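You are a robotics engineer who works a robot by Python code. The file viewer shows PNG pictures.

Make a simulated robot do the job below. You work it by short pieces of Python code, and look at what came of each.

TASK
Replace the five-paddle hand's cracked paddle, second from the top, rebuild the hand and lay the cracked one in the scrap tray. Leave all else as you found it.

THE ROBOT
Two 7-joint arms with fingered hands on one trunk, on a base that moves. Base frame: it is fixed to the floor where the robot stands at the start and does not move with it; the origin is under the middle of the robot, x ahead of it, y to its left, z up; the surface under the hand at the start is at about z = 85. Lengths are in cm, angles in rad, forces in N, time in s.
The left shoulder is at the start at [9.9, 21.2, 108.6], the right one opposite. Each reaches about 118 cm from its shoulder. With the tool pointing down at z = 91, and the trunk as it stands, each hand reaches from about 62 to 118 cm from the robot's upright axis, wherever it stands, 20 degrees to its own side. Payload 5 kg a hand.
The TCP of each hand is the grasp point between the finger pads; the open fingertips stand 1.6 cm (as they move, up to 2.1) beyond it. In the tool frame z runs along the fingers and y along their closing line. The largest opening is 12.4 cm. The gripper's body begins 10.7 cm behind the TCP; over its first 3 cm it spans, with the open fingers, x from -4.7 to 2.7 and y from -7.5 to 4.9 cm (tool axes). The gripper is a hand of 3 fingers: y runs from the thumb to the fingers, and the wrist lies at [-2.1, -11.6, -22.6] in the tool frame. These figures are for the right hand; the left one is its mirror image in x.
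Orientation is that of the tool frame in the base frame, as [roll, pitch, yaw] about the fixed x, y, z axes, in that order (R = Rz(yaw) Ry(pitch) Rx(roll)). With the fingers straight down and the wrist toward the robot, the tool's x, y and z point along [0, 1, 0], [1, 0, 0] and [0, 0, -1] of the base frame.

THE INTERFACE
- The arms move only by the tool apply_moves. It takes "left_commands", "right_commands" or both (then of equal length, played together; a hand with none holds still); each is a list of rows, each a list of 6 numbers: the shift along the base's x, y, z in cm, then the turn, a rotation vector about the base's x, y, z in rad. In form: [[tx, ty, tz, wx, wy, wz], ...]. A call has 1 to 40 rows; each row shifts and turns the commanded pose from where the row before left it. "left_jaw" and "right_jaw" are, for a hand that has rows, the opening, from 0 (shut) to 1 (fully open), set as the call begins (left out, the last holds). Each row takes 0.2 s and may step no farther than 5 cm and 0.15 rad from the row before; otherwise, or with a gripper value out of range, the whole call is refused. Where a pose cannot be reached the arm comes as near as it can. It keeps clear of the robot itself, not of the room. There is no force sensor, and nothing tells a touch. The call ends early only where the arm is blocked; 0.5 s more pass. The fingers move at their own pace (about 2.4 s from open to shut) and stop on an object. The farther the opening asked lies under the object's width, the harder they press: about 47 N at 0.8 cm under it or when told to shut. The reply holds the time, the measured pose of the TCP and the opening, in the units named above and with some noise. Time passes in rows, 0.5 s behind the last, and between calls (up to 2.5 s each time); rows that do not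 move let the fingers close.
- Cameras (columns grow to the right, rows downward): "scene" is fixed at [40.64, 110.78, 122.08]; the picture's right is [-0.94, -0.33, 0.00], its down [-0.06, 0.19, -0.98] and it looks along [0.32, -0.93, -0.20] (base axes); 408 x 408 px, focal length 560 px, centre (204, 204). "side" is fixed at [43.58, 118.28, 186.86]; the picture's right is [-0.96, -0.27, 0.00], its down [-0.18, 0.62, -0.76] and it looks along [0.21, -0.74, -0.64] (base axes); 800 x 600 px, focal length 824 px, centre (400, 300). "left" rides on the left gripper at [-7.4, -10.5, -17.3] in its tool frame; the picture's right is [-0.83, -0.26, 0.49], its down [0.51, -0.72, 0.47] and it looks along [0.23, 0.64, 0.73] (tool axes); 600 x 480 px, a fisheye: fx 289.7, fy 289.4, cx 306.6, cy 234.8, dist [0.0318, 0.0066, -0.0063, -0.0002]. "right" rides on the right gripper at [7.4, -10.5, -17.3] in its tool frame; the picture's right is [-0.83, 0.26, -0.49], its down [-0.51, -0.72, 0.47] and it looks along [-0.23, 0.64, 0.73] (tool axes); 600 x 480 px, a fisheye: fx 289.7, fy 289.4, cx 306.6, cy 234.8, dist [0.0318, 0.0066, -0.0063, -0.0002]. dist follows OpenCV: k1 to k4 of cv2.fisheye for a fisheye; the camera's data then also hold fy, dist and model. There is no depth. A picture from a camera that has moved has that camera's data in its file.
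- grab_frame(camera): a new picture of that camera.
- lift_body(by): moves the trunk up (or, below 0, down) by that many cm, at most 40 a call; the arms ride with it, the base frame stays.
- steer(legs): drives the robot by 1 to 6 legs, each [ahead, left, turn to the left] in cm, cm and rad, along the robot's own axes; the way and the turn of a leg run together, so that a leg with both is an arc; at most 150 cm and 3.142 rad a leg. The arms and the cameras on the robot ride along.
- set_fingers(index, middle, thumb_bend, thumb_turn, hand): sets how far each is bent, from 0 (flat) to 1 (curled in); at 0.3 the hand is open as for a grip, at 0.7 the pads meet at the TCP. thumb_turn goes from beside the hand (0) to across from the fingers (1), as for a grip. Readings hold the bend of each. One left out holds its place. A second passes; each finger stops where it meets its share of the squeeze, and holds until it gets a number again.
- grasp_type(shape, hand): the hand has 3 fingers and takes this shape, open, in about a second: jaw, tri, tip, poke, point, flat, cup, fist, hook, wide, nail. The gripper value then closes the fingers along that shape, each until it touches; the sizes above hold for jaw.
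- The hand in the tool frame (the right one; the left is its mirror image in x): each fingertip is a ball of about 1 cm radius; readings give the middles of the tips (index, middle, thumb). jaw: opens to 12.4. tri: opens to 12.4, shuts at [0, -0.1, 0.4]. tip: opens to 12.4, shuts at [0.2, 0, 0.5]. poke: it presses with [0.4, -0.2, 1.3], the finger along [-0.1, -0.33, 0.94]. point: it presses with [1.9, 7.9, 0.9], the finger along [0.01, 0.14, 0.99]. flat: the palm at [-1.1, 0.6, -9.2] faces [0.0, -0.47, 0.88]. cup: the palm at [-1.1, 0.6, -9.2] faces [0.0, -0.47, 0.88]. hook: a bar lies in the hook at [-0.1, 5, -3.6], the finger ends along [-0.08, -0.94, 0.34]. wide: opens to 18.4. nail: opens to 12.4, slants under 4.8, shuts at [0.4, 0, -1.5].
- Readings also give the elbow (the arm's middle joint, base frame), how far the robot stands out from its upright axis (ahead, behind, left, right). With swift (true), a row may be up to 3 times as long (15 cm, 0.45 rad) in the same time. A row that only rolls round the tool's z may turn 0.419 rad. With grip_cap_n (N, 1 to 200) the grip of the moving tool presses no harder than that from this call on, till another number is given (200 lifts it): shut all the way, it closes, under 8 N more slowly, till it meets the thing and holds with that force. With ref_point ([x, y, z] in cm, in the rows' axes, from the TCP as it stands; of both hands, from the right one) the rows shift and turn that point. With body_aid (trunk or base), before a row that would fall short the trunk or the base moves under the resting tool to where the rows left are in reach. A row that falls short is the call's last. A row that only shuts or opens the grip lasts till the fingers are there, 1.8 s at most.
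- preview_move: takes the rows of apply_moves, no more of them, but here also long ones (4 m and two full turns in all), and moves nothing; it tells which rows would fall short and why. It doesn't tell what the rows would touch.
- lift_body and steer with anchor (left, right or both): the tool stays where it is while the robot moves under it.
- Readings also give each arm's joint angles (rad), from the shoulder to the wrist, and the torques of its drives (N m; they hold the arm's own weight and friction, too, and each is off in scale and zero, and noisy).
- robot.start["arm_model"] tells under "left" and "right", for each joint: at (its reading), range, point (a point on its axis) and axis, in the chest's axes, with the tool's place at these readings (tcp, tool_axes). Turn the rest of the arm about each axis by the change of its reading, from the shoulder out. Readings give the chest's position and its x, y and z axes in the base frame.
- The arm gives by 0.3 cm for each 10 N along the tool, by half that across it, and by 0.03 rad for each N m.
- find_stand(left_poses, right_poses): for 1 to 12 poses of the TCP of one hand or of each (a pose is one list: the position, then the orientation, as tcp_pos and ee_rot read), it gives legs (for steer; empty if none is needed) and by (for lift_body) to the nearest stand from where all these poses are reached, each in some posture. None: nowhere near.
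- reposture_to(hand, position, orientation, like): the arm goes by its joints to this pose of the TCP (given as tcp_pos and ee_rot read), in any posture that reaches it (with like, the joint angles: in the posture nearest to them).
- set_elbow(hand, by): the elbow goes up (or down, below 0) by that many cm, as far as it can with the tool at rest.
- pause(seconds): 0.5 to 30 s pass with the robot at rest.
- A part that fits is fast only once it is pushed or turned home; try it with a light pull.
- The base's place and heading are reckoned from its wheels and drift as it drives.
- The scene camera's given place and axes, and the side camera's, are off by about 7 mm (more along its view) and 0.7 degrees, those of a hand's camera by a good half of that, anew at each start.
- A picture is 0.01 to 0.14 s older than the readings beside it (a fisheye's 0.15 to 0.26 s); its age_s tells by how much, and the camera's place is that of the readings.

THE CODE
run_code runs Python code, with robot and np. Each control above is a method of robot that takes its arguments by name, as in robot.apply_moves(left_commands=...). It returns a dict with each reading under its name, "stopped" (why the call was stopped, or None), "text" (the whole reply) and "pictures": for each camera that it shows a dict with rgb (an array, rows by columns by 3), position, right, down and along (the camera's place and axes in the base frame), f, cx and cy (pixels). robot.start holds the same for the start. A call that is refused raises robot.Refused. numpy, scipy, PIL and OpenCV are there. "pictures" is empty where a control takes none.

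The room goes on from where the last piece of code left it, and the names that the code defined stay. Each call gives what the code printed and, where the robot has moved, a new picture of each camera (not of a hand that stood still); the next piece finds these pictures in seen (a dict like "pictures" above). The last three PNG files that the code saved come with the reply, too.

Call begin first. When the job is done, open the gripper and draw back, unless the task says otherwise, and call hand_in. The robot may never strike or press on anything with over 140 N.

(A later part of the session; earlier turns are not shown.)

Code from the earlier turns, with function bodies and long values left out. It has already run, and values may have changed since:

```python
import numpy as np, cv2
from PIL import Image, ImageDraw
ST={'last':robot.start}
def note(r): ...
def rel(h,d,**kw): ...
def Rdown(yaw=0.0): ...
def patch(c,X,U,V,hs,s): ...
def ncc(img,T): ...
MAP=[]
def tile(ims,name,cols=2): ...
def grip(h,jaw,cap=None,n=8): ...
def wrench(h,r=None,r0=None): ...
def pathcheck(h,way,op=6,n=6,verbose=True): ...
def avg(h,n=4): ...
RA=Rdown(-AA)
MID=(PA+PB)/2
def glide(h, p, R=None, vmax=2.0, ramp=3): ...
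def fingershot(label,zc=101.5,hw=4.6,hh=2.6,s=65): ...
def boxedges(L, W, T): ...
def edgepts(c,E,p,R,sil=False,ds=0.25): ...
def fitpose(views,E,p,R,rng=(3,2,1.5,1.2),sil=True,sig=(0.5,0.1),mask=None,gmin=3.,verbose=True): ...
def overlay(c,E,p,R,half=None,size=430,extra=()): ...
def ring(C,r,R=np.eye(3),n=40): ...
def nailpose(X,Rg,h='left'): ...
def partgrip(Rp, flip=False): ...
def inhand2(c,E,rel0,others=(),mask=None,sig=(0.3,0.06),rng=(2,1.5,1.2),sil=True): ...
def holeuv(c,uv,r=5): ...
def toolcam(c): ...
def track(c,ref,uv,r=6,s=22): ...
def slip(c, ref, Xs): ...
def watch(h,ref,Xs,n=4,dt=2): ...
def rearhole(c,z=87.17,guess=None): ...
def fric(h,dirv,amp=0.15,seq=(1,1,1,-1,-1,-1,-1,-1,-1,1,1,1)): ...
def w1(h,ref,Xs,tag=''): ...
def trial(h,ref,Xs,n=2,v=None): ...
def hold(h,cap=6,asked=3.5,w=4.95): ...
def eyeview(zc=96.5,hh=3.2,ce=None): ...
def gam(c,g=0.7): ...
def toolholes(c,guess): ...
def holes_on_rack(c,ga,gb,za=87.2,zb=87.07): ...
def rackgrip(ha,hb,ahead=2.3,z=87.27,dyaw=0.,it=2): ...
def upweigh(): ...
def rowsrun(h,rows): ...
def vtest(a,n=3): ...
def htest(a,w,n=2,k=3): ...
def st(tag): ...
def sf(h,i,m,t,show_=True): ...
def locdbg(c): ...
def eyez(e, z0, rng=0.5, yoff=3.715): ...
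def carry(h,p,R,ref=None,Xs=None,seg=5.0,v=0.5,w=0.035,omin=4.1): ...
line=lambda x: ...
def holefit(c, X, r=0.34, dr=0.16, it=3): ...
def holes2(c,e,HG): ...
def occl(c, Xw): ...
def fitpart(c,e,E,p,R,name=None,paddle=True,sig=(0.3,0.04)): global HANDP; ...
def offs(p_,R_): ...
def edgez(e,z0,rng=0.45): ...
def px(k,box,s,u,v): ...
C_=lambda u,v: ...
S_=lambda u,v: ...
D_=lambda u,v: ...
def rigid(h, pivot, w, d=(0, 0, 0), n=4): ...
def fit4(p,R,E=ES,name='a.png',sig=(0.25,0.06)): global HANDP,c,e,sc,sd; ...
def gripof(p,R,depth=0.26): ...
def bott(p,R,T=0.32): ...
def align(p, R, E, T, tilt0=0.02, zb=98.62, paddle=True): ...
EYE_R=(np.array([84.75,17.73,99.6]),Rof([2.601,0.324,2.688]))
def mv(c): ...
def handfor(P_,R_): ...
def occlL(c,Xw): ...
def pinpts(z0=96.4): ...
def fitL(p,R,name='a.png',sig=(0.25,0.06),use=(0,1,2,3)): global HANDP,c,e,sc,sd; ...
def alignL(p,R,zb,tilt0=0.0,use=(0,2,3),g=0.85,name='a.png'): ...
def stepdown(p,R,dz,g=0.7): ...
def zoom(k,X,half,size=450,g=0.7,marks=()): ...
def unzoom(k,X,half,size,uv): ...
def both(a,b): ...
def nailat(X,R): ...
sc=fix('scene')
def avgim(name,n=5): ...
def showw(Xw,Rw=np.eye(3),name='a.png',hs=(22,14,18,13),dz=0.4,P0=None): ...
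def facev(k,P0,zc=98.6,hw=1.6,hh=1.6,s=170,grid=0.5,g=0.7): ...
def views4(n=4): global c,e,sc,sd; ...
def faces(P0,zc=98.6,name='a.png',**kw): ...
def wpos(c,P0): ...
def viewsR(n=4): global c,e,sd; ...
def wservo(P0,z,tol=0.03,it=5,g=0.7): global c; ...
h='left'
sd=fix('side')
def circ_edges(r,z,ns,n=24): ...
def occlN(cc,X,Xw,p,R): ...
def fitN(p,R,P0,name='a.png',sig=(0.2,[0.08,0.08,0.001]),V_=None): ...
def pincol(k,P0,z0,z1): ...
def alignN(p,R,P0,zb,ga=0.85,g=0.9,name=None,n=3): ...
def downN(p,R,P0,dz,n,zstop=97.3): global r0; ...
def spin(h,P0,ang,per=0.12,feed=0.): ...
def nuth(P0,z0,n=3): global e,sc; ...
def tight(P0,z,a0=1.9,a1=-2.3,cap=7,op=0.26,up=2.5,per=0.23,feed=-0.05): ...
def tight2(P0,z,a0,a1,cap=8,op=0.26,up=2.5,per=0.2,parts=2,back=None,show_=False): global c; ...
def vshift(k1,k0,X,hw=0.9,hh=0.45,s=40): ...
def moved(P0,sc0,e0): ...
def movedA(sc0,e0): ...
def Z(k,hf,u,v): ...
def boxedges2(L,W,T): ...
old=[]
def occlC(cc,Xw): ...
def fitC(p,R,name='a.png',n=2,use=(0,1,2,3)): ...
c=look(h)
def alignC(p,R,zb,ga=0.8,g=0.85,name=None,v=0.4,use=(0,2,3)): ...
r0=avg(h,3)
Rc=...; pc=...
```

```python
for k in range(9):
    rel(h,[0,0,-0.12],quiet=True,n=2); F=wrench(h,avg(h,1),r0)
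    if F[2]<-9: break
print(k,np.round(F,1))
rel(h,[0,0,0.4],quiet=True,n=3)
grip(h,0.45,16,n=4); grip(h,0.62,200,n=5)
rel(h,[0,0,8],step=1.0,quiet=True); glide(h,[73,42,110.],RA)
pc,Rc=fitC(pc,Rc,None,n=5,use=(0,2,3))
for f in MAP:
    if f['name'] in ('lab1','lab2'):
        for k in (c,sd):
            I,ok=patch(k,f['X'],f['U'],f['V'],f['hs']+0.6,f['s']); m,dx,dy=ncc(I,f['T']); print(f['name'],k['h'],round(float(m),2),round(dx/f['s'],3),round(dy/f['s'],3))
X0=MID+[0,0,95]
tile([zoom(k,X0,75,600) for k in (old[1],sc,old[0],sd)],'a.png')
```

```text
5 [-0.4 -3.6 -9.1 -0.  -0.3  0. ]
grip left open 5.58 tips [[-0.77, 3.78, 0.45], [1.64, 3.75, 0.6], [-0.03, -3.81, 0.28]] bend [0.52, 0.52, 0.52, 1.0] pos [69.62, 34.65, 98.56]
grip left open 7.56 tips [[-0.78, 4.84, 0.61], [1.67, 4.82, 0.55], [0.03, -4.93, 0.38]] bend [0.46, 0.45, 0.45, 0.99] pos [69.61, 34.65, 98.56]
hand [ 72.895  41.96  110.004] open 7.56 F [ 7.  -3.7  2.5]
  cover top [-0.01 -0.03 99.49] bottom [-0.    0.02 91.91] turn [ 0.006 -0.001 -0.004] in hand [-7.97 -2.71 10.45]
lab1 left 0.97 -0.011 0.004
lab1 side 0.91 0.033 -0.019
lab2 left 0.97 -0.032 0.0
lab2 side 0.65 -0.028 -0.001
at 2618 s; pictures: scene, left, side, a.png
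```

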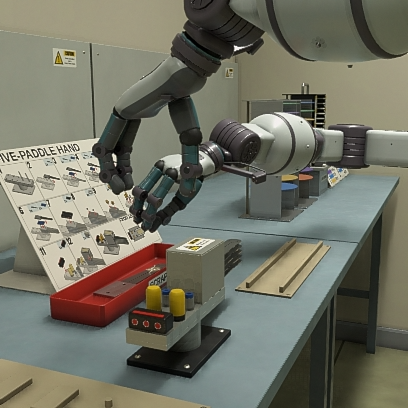

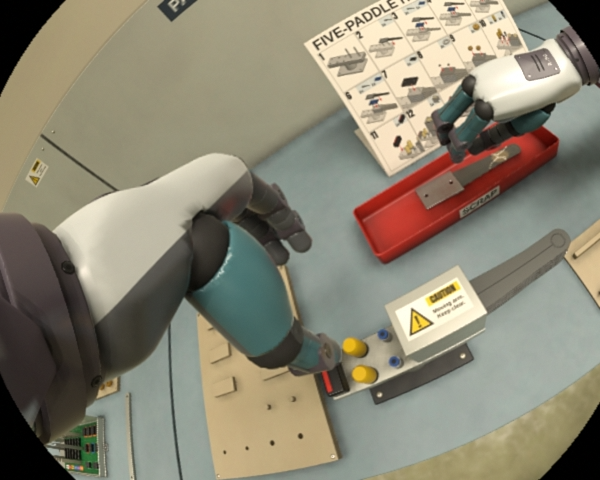

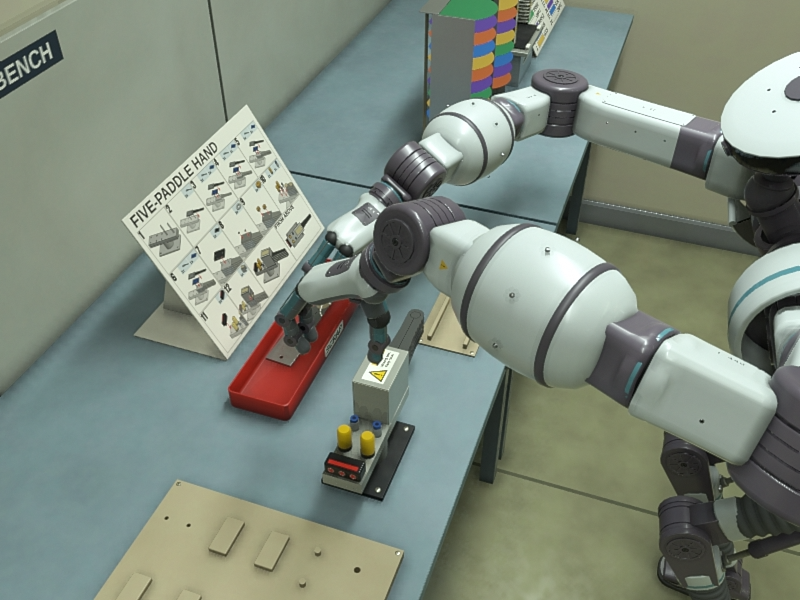

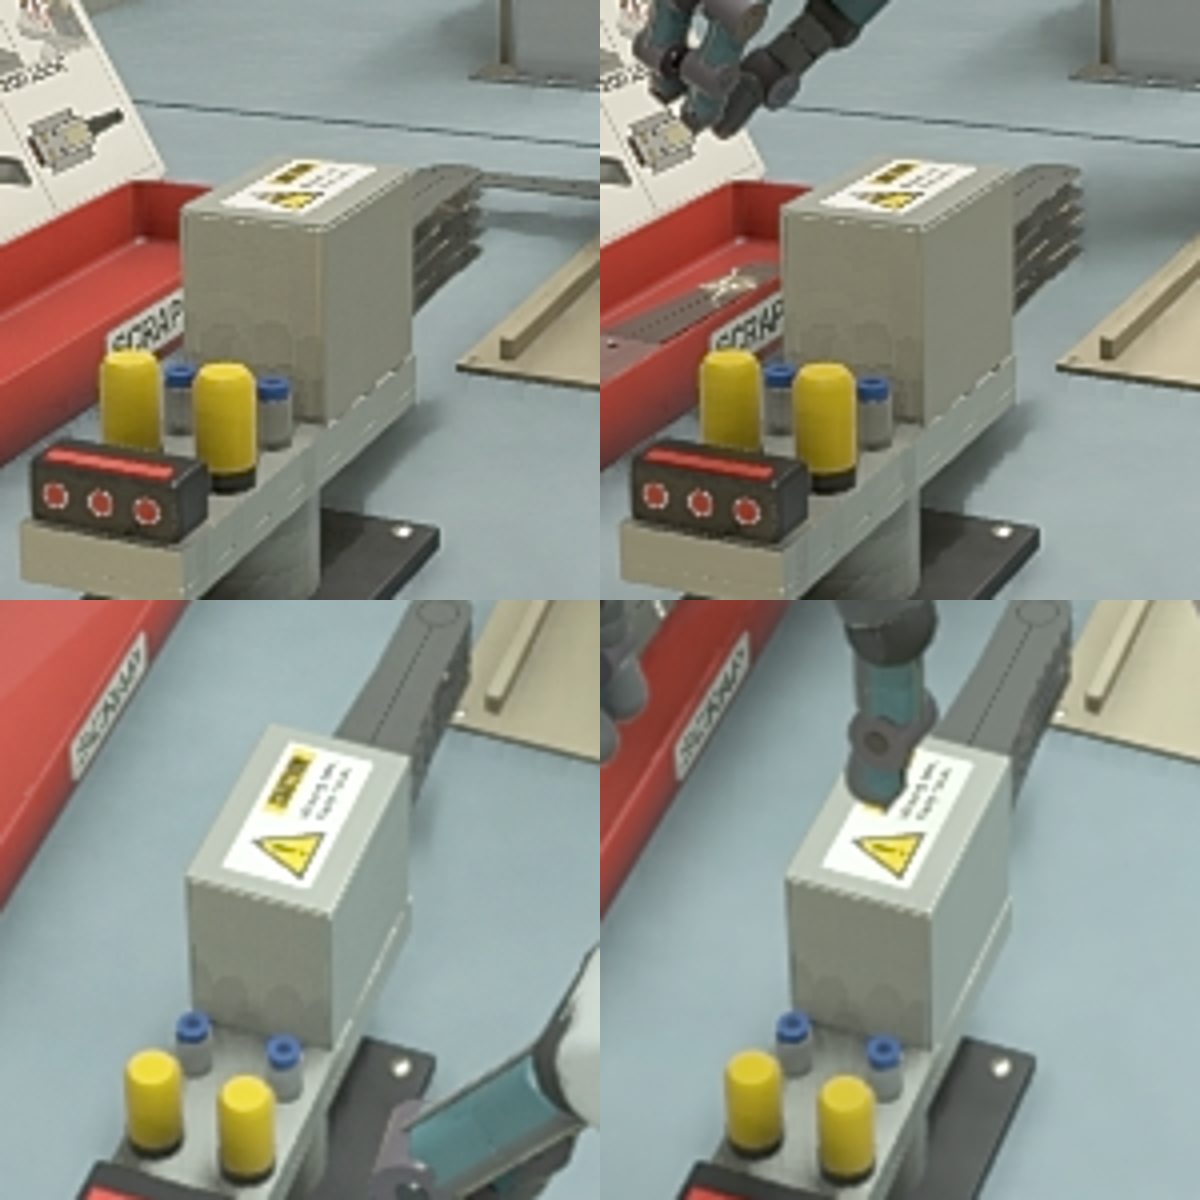

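```python
for hh in ('left','right'): print(hh,robot.start[hh+'_tcp_pos'],robot.start[hh+'_ee_rot'],robot.start[hh+'_joint angles'])
wayL=[(np.array([70,50,113.]),RA),(np.array([62,58,116.]),Rdown(0.))]
res=pathcheck('left',wayL,op=12); assert res[:,1].min()>2 and res[:,0].min()>3 and res[:,2].max()<0.05
for w_ in wayL: glide('left',*w_)
grip('left',1.0,200,n=8)
wayR=[(np.array([81,8,107.]),EYE_R[1]),(np.array([72,-8,112.]),Rdown(0.5)),(np.array([66,-22,115.]),Rdown(0.1))]
res=pathcheck('right',wayR,op=6); assert res[:,1].min()>2 and res[:,0].min()>3 and res[:,2].max()<0.05
for w_ in wayR: glide('right',*w_)
note(robot.grasp_type(shape='jaw',hand='right')); grip('right',1.0,200,n=8)
note(robot.pause(seconds=3))
s0=robot.start['pictures']
tile([Image.fromarray(s0['side']['rgb']),Image.fromarray(avgim('side',3))],'a.png')
tile([Image.fromarray(s0['scene']['rgb']).resize((700,700)),Image.fromarray(avgim('scene',3)).resize((700,700))],'b.png')
```

```text
left [48.43, 65.25, 117.34] [3.141, 0.001, 1.571] [0.581, 1.403, 1.0, 1.824, 1.518, -1.888, 0.119]
right [65.25, -2.36, 119.27] [-3.141, -0.001, 1.571] [2.379, 0.513, -0.997, 1.958, 1.288, -2.011, 1.264]
  leg box 10.7 other 19.7 ik 0.00 [ 0.39  1.92  0.54  1.76  1.77 -1.15  0.32]
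  leg box 13.6 other 28.3 ik 0.00 [ 0.64  1.69  0.54  1.78  1.65 -1.45  0.27]
grip left open 12.39 tips [[-0.93, 7.11, 0.42], [1.59, 7.15, 0.58], [0.02, -7.1, 0.21]] bend [0.3, 0.3, 0.3, 0.97] pos [61.85, 58.02, 116.07]
  leg box 7.5 other 28.3 ik 0.00 [ 2.29  0.69 -1.44  1.83  1.38 -0.55 -0.02]
  leg box 13.9 other 28.3 ik 0.00 [ 2.59  0.8  -1.48  1.91  1.56 -1.3   0.67]
  leg box 20.5 other 28.3 ik 0.00 [ 2.71  1.05 -1.49  2.06  1.52 -1.52  0.93]
grip right open 12.32 tips [[0.93, 7.06, 0.36], [-1.45, 7.22, 0.57], [-0.01, -7.27, 0.25]] bend [0.3, 0.3, 0.3, 0.97] pos [65.97, -21.87, 114.86]
at 2638 s; pictures: scene, right, left, side, a.png, b.png
```

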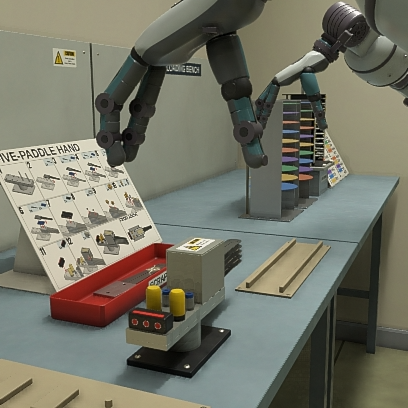

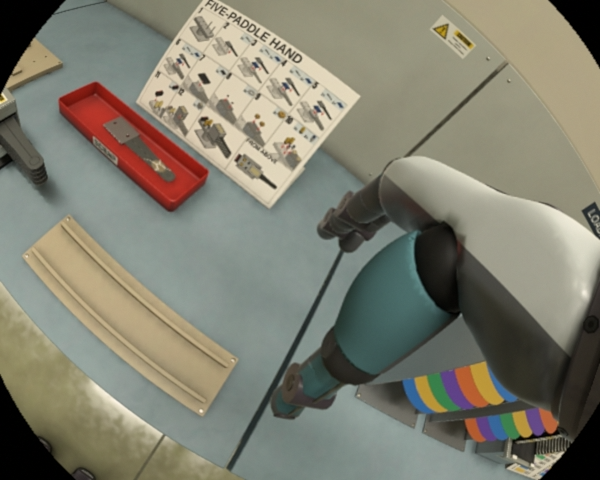

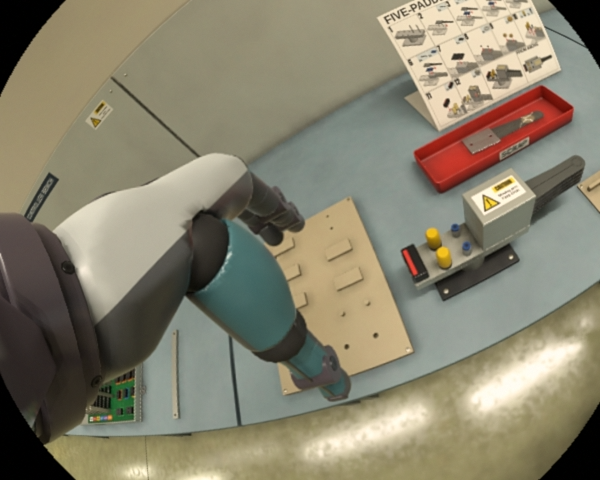

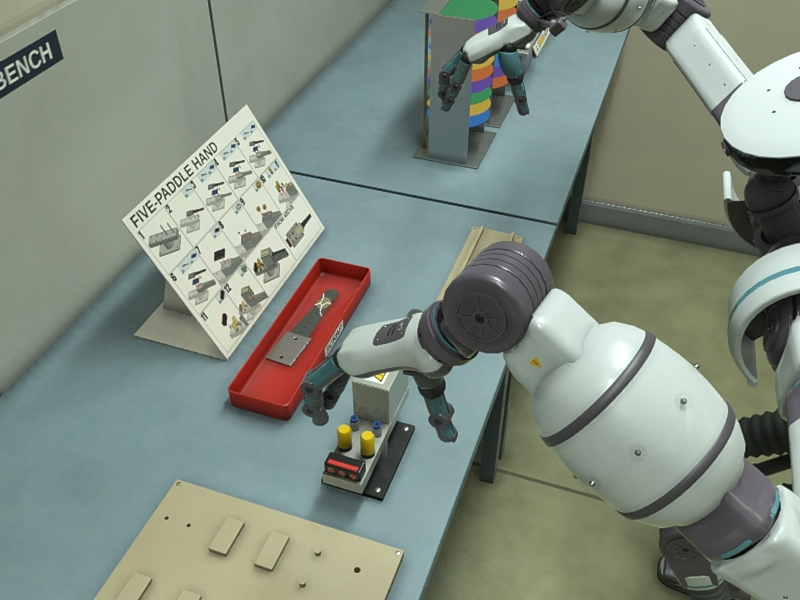

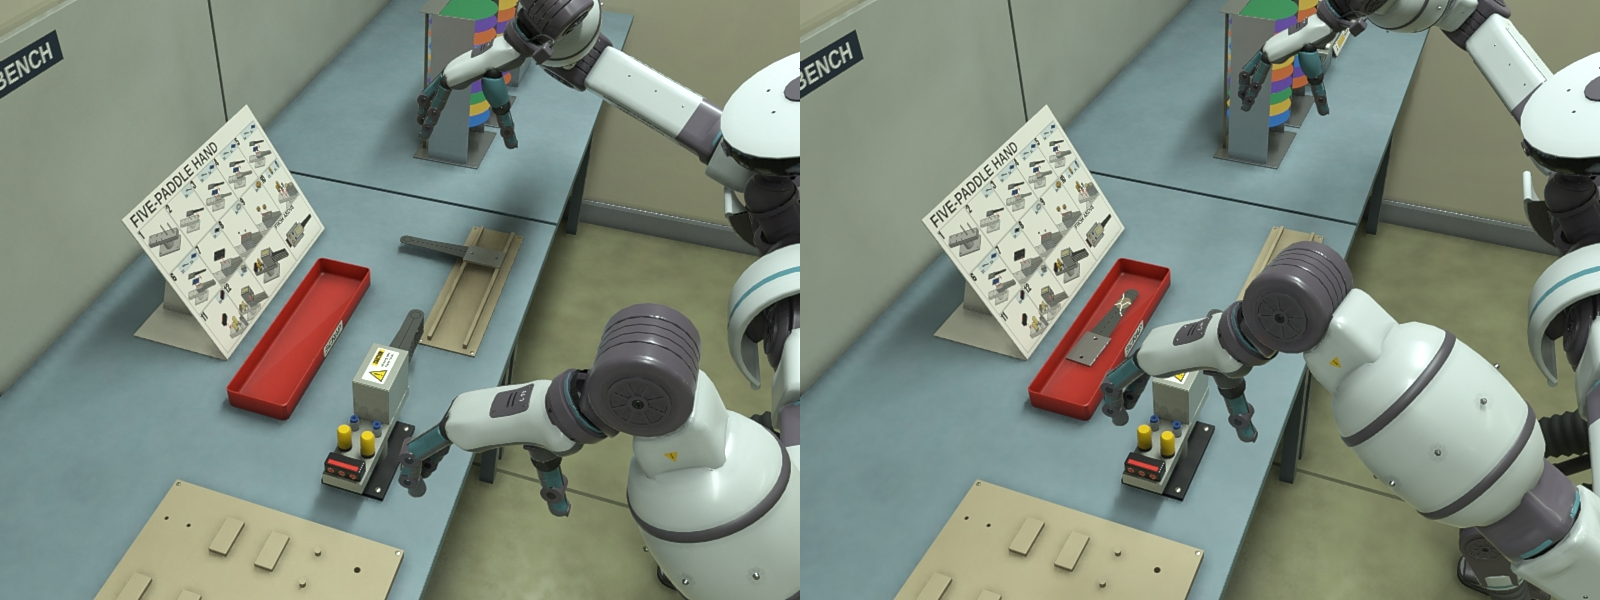

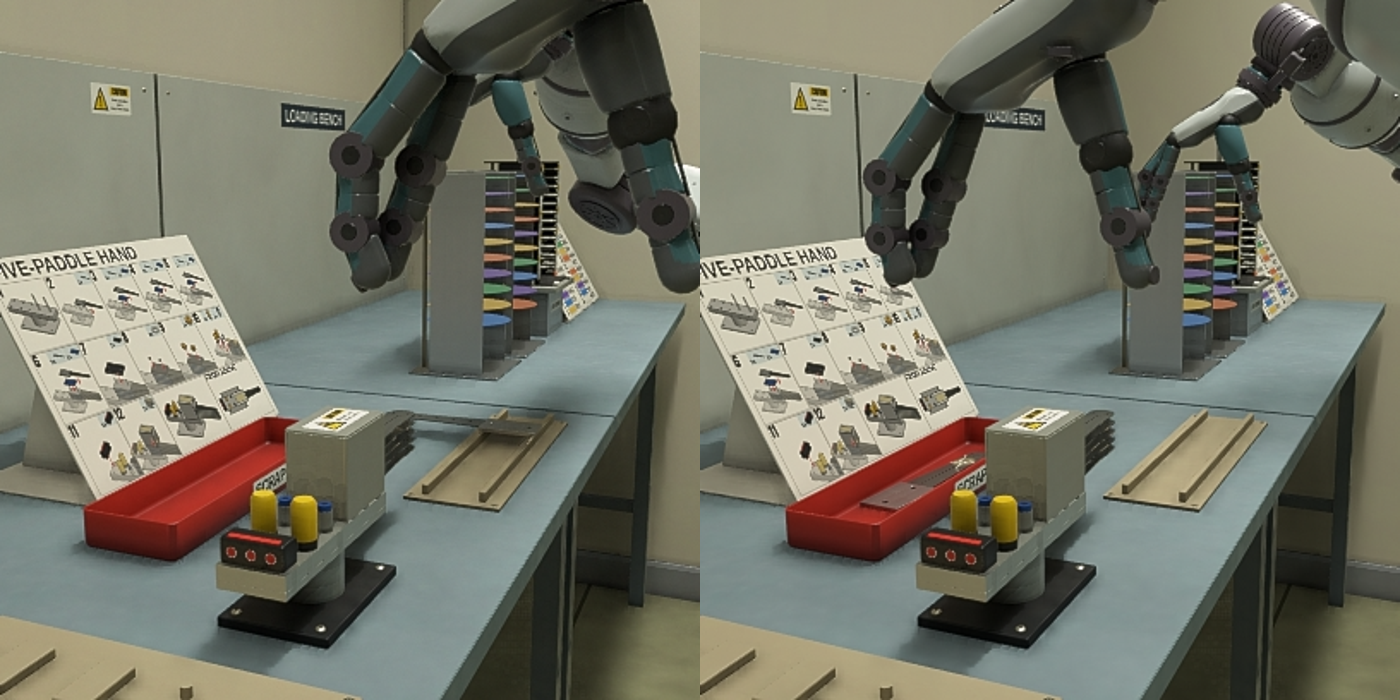

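Request:
hand_in()

```text
Handed in.
```

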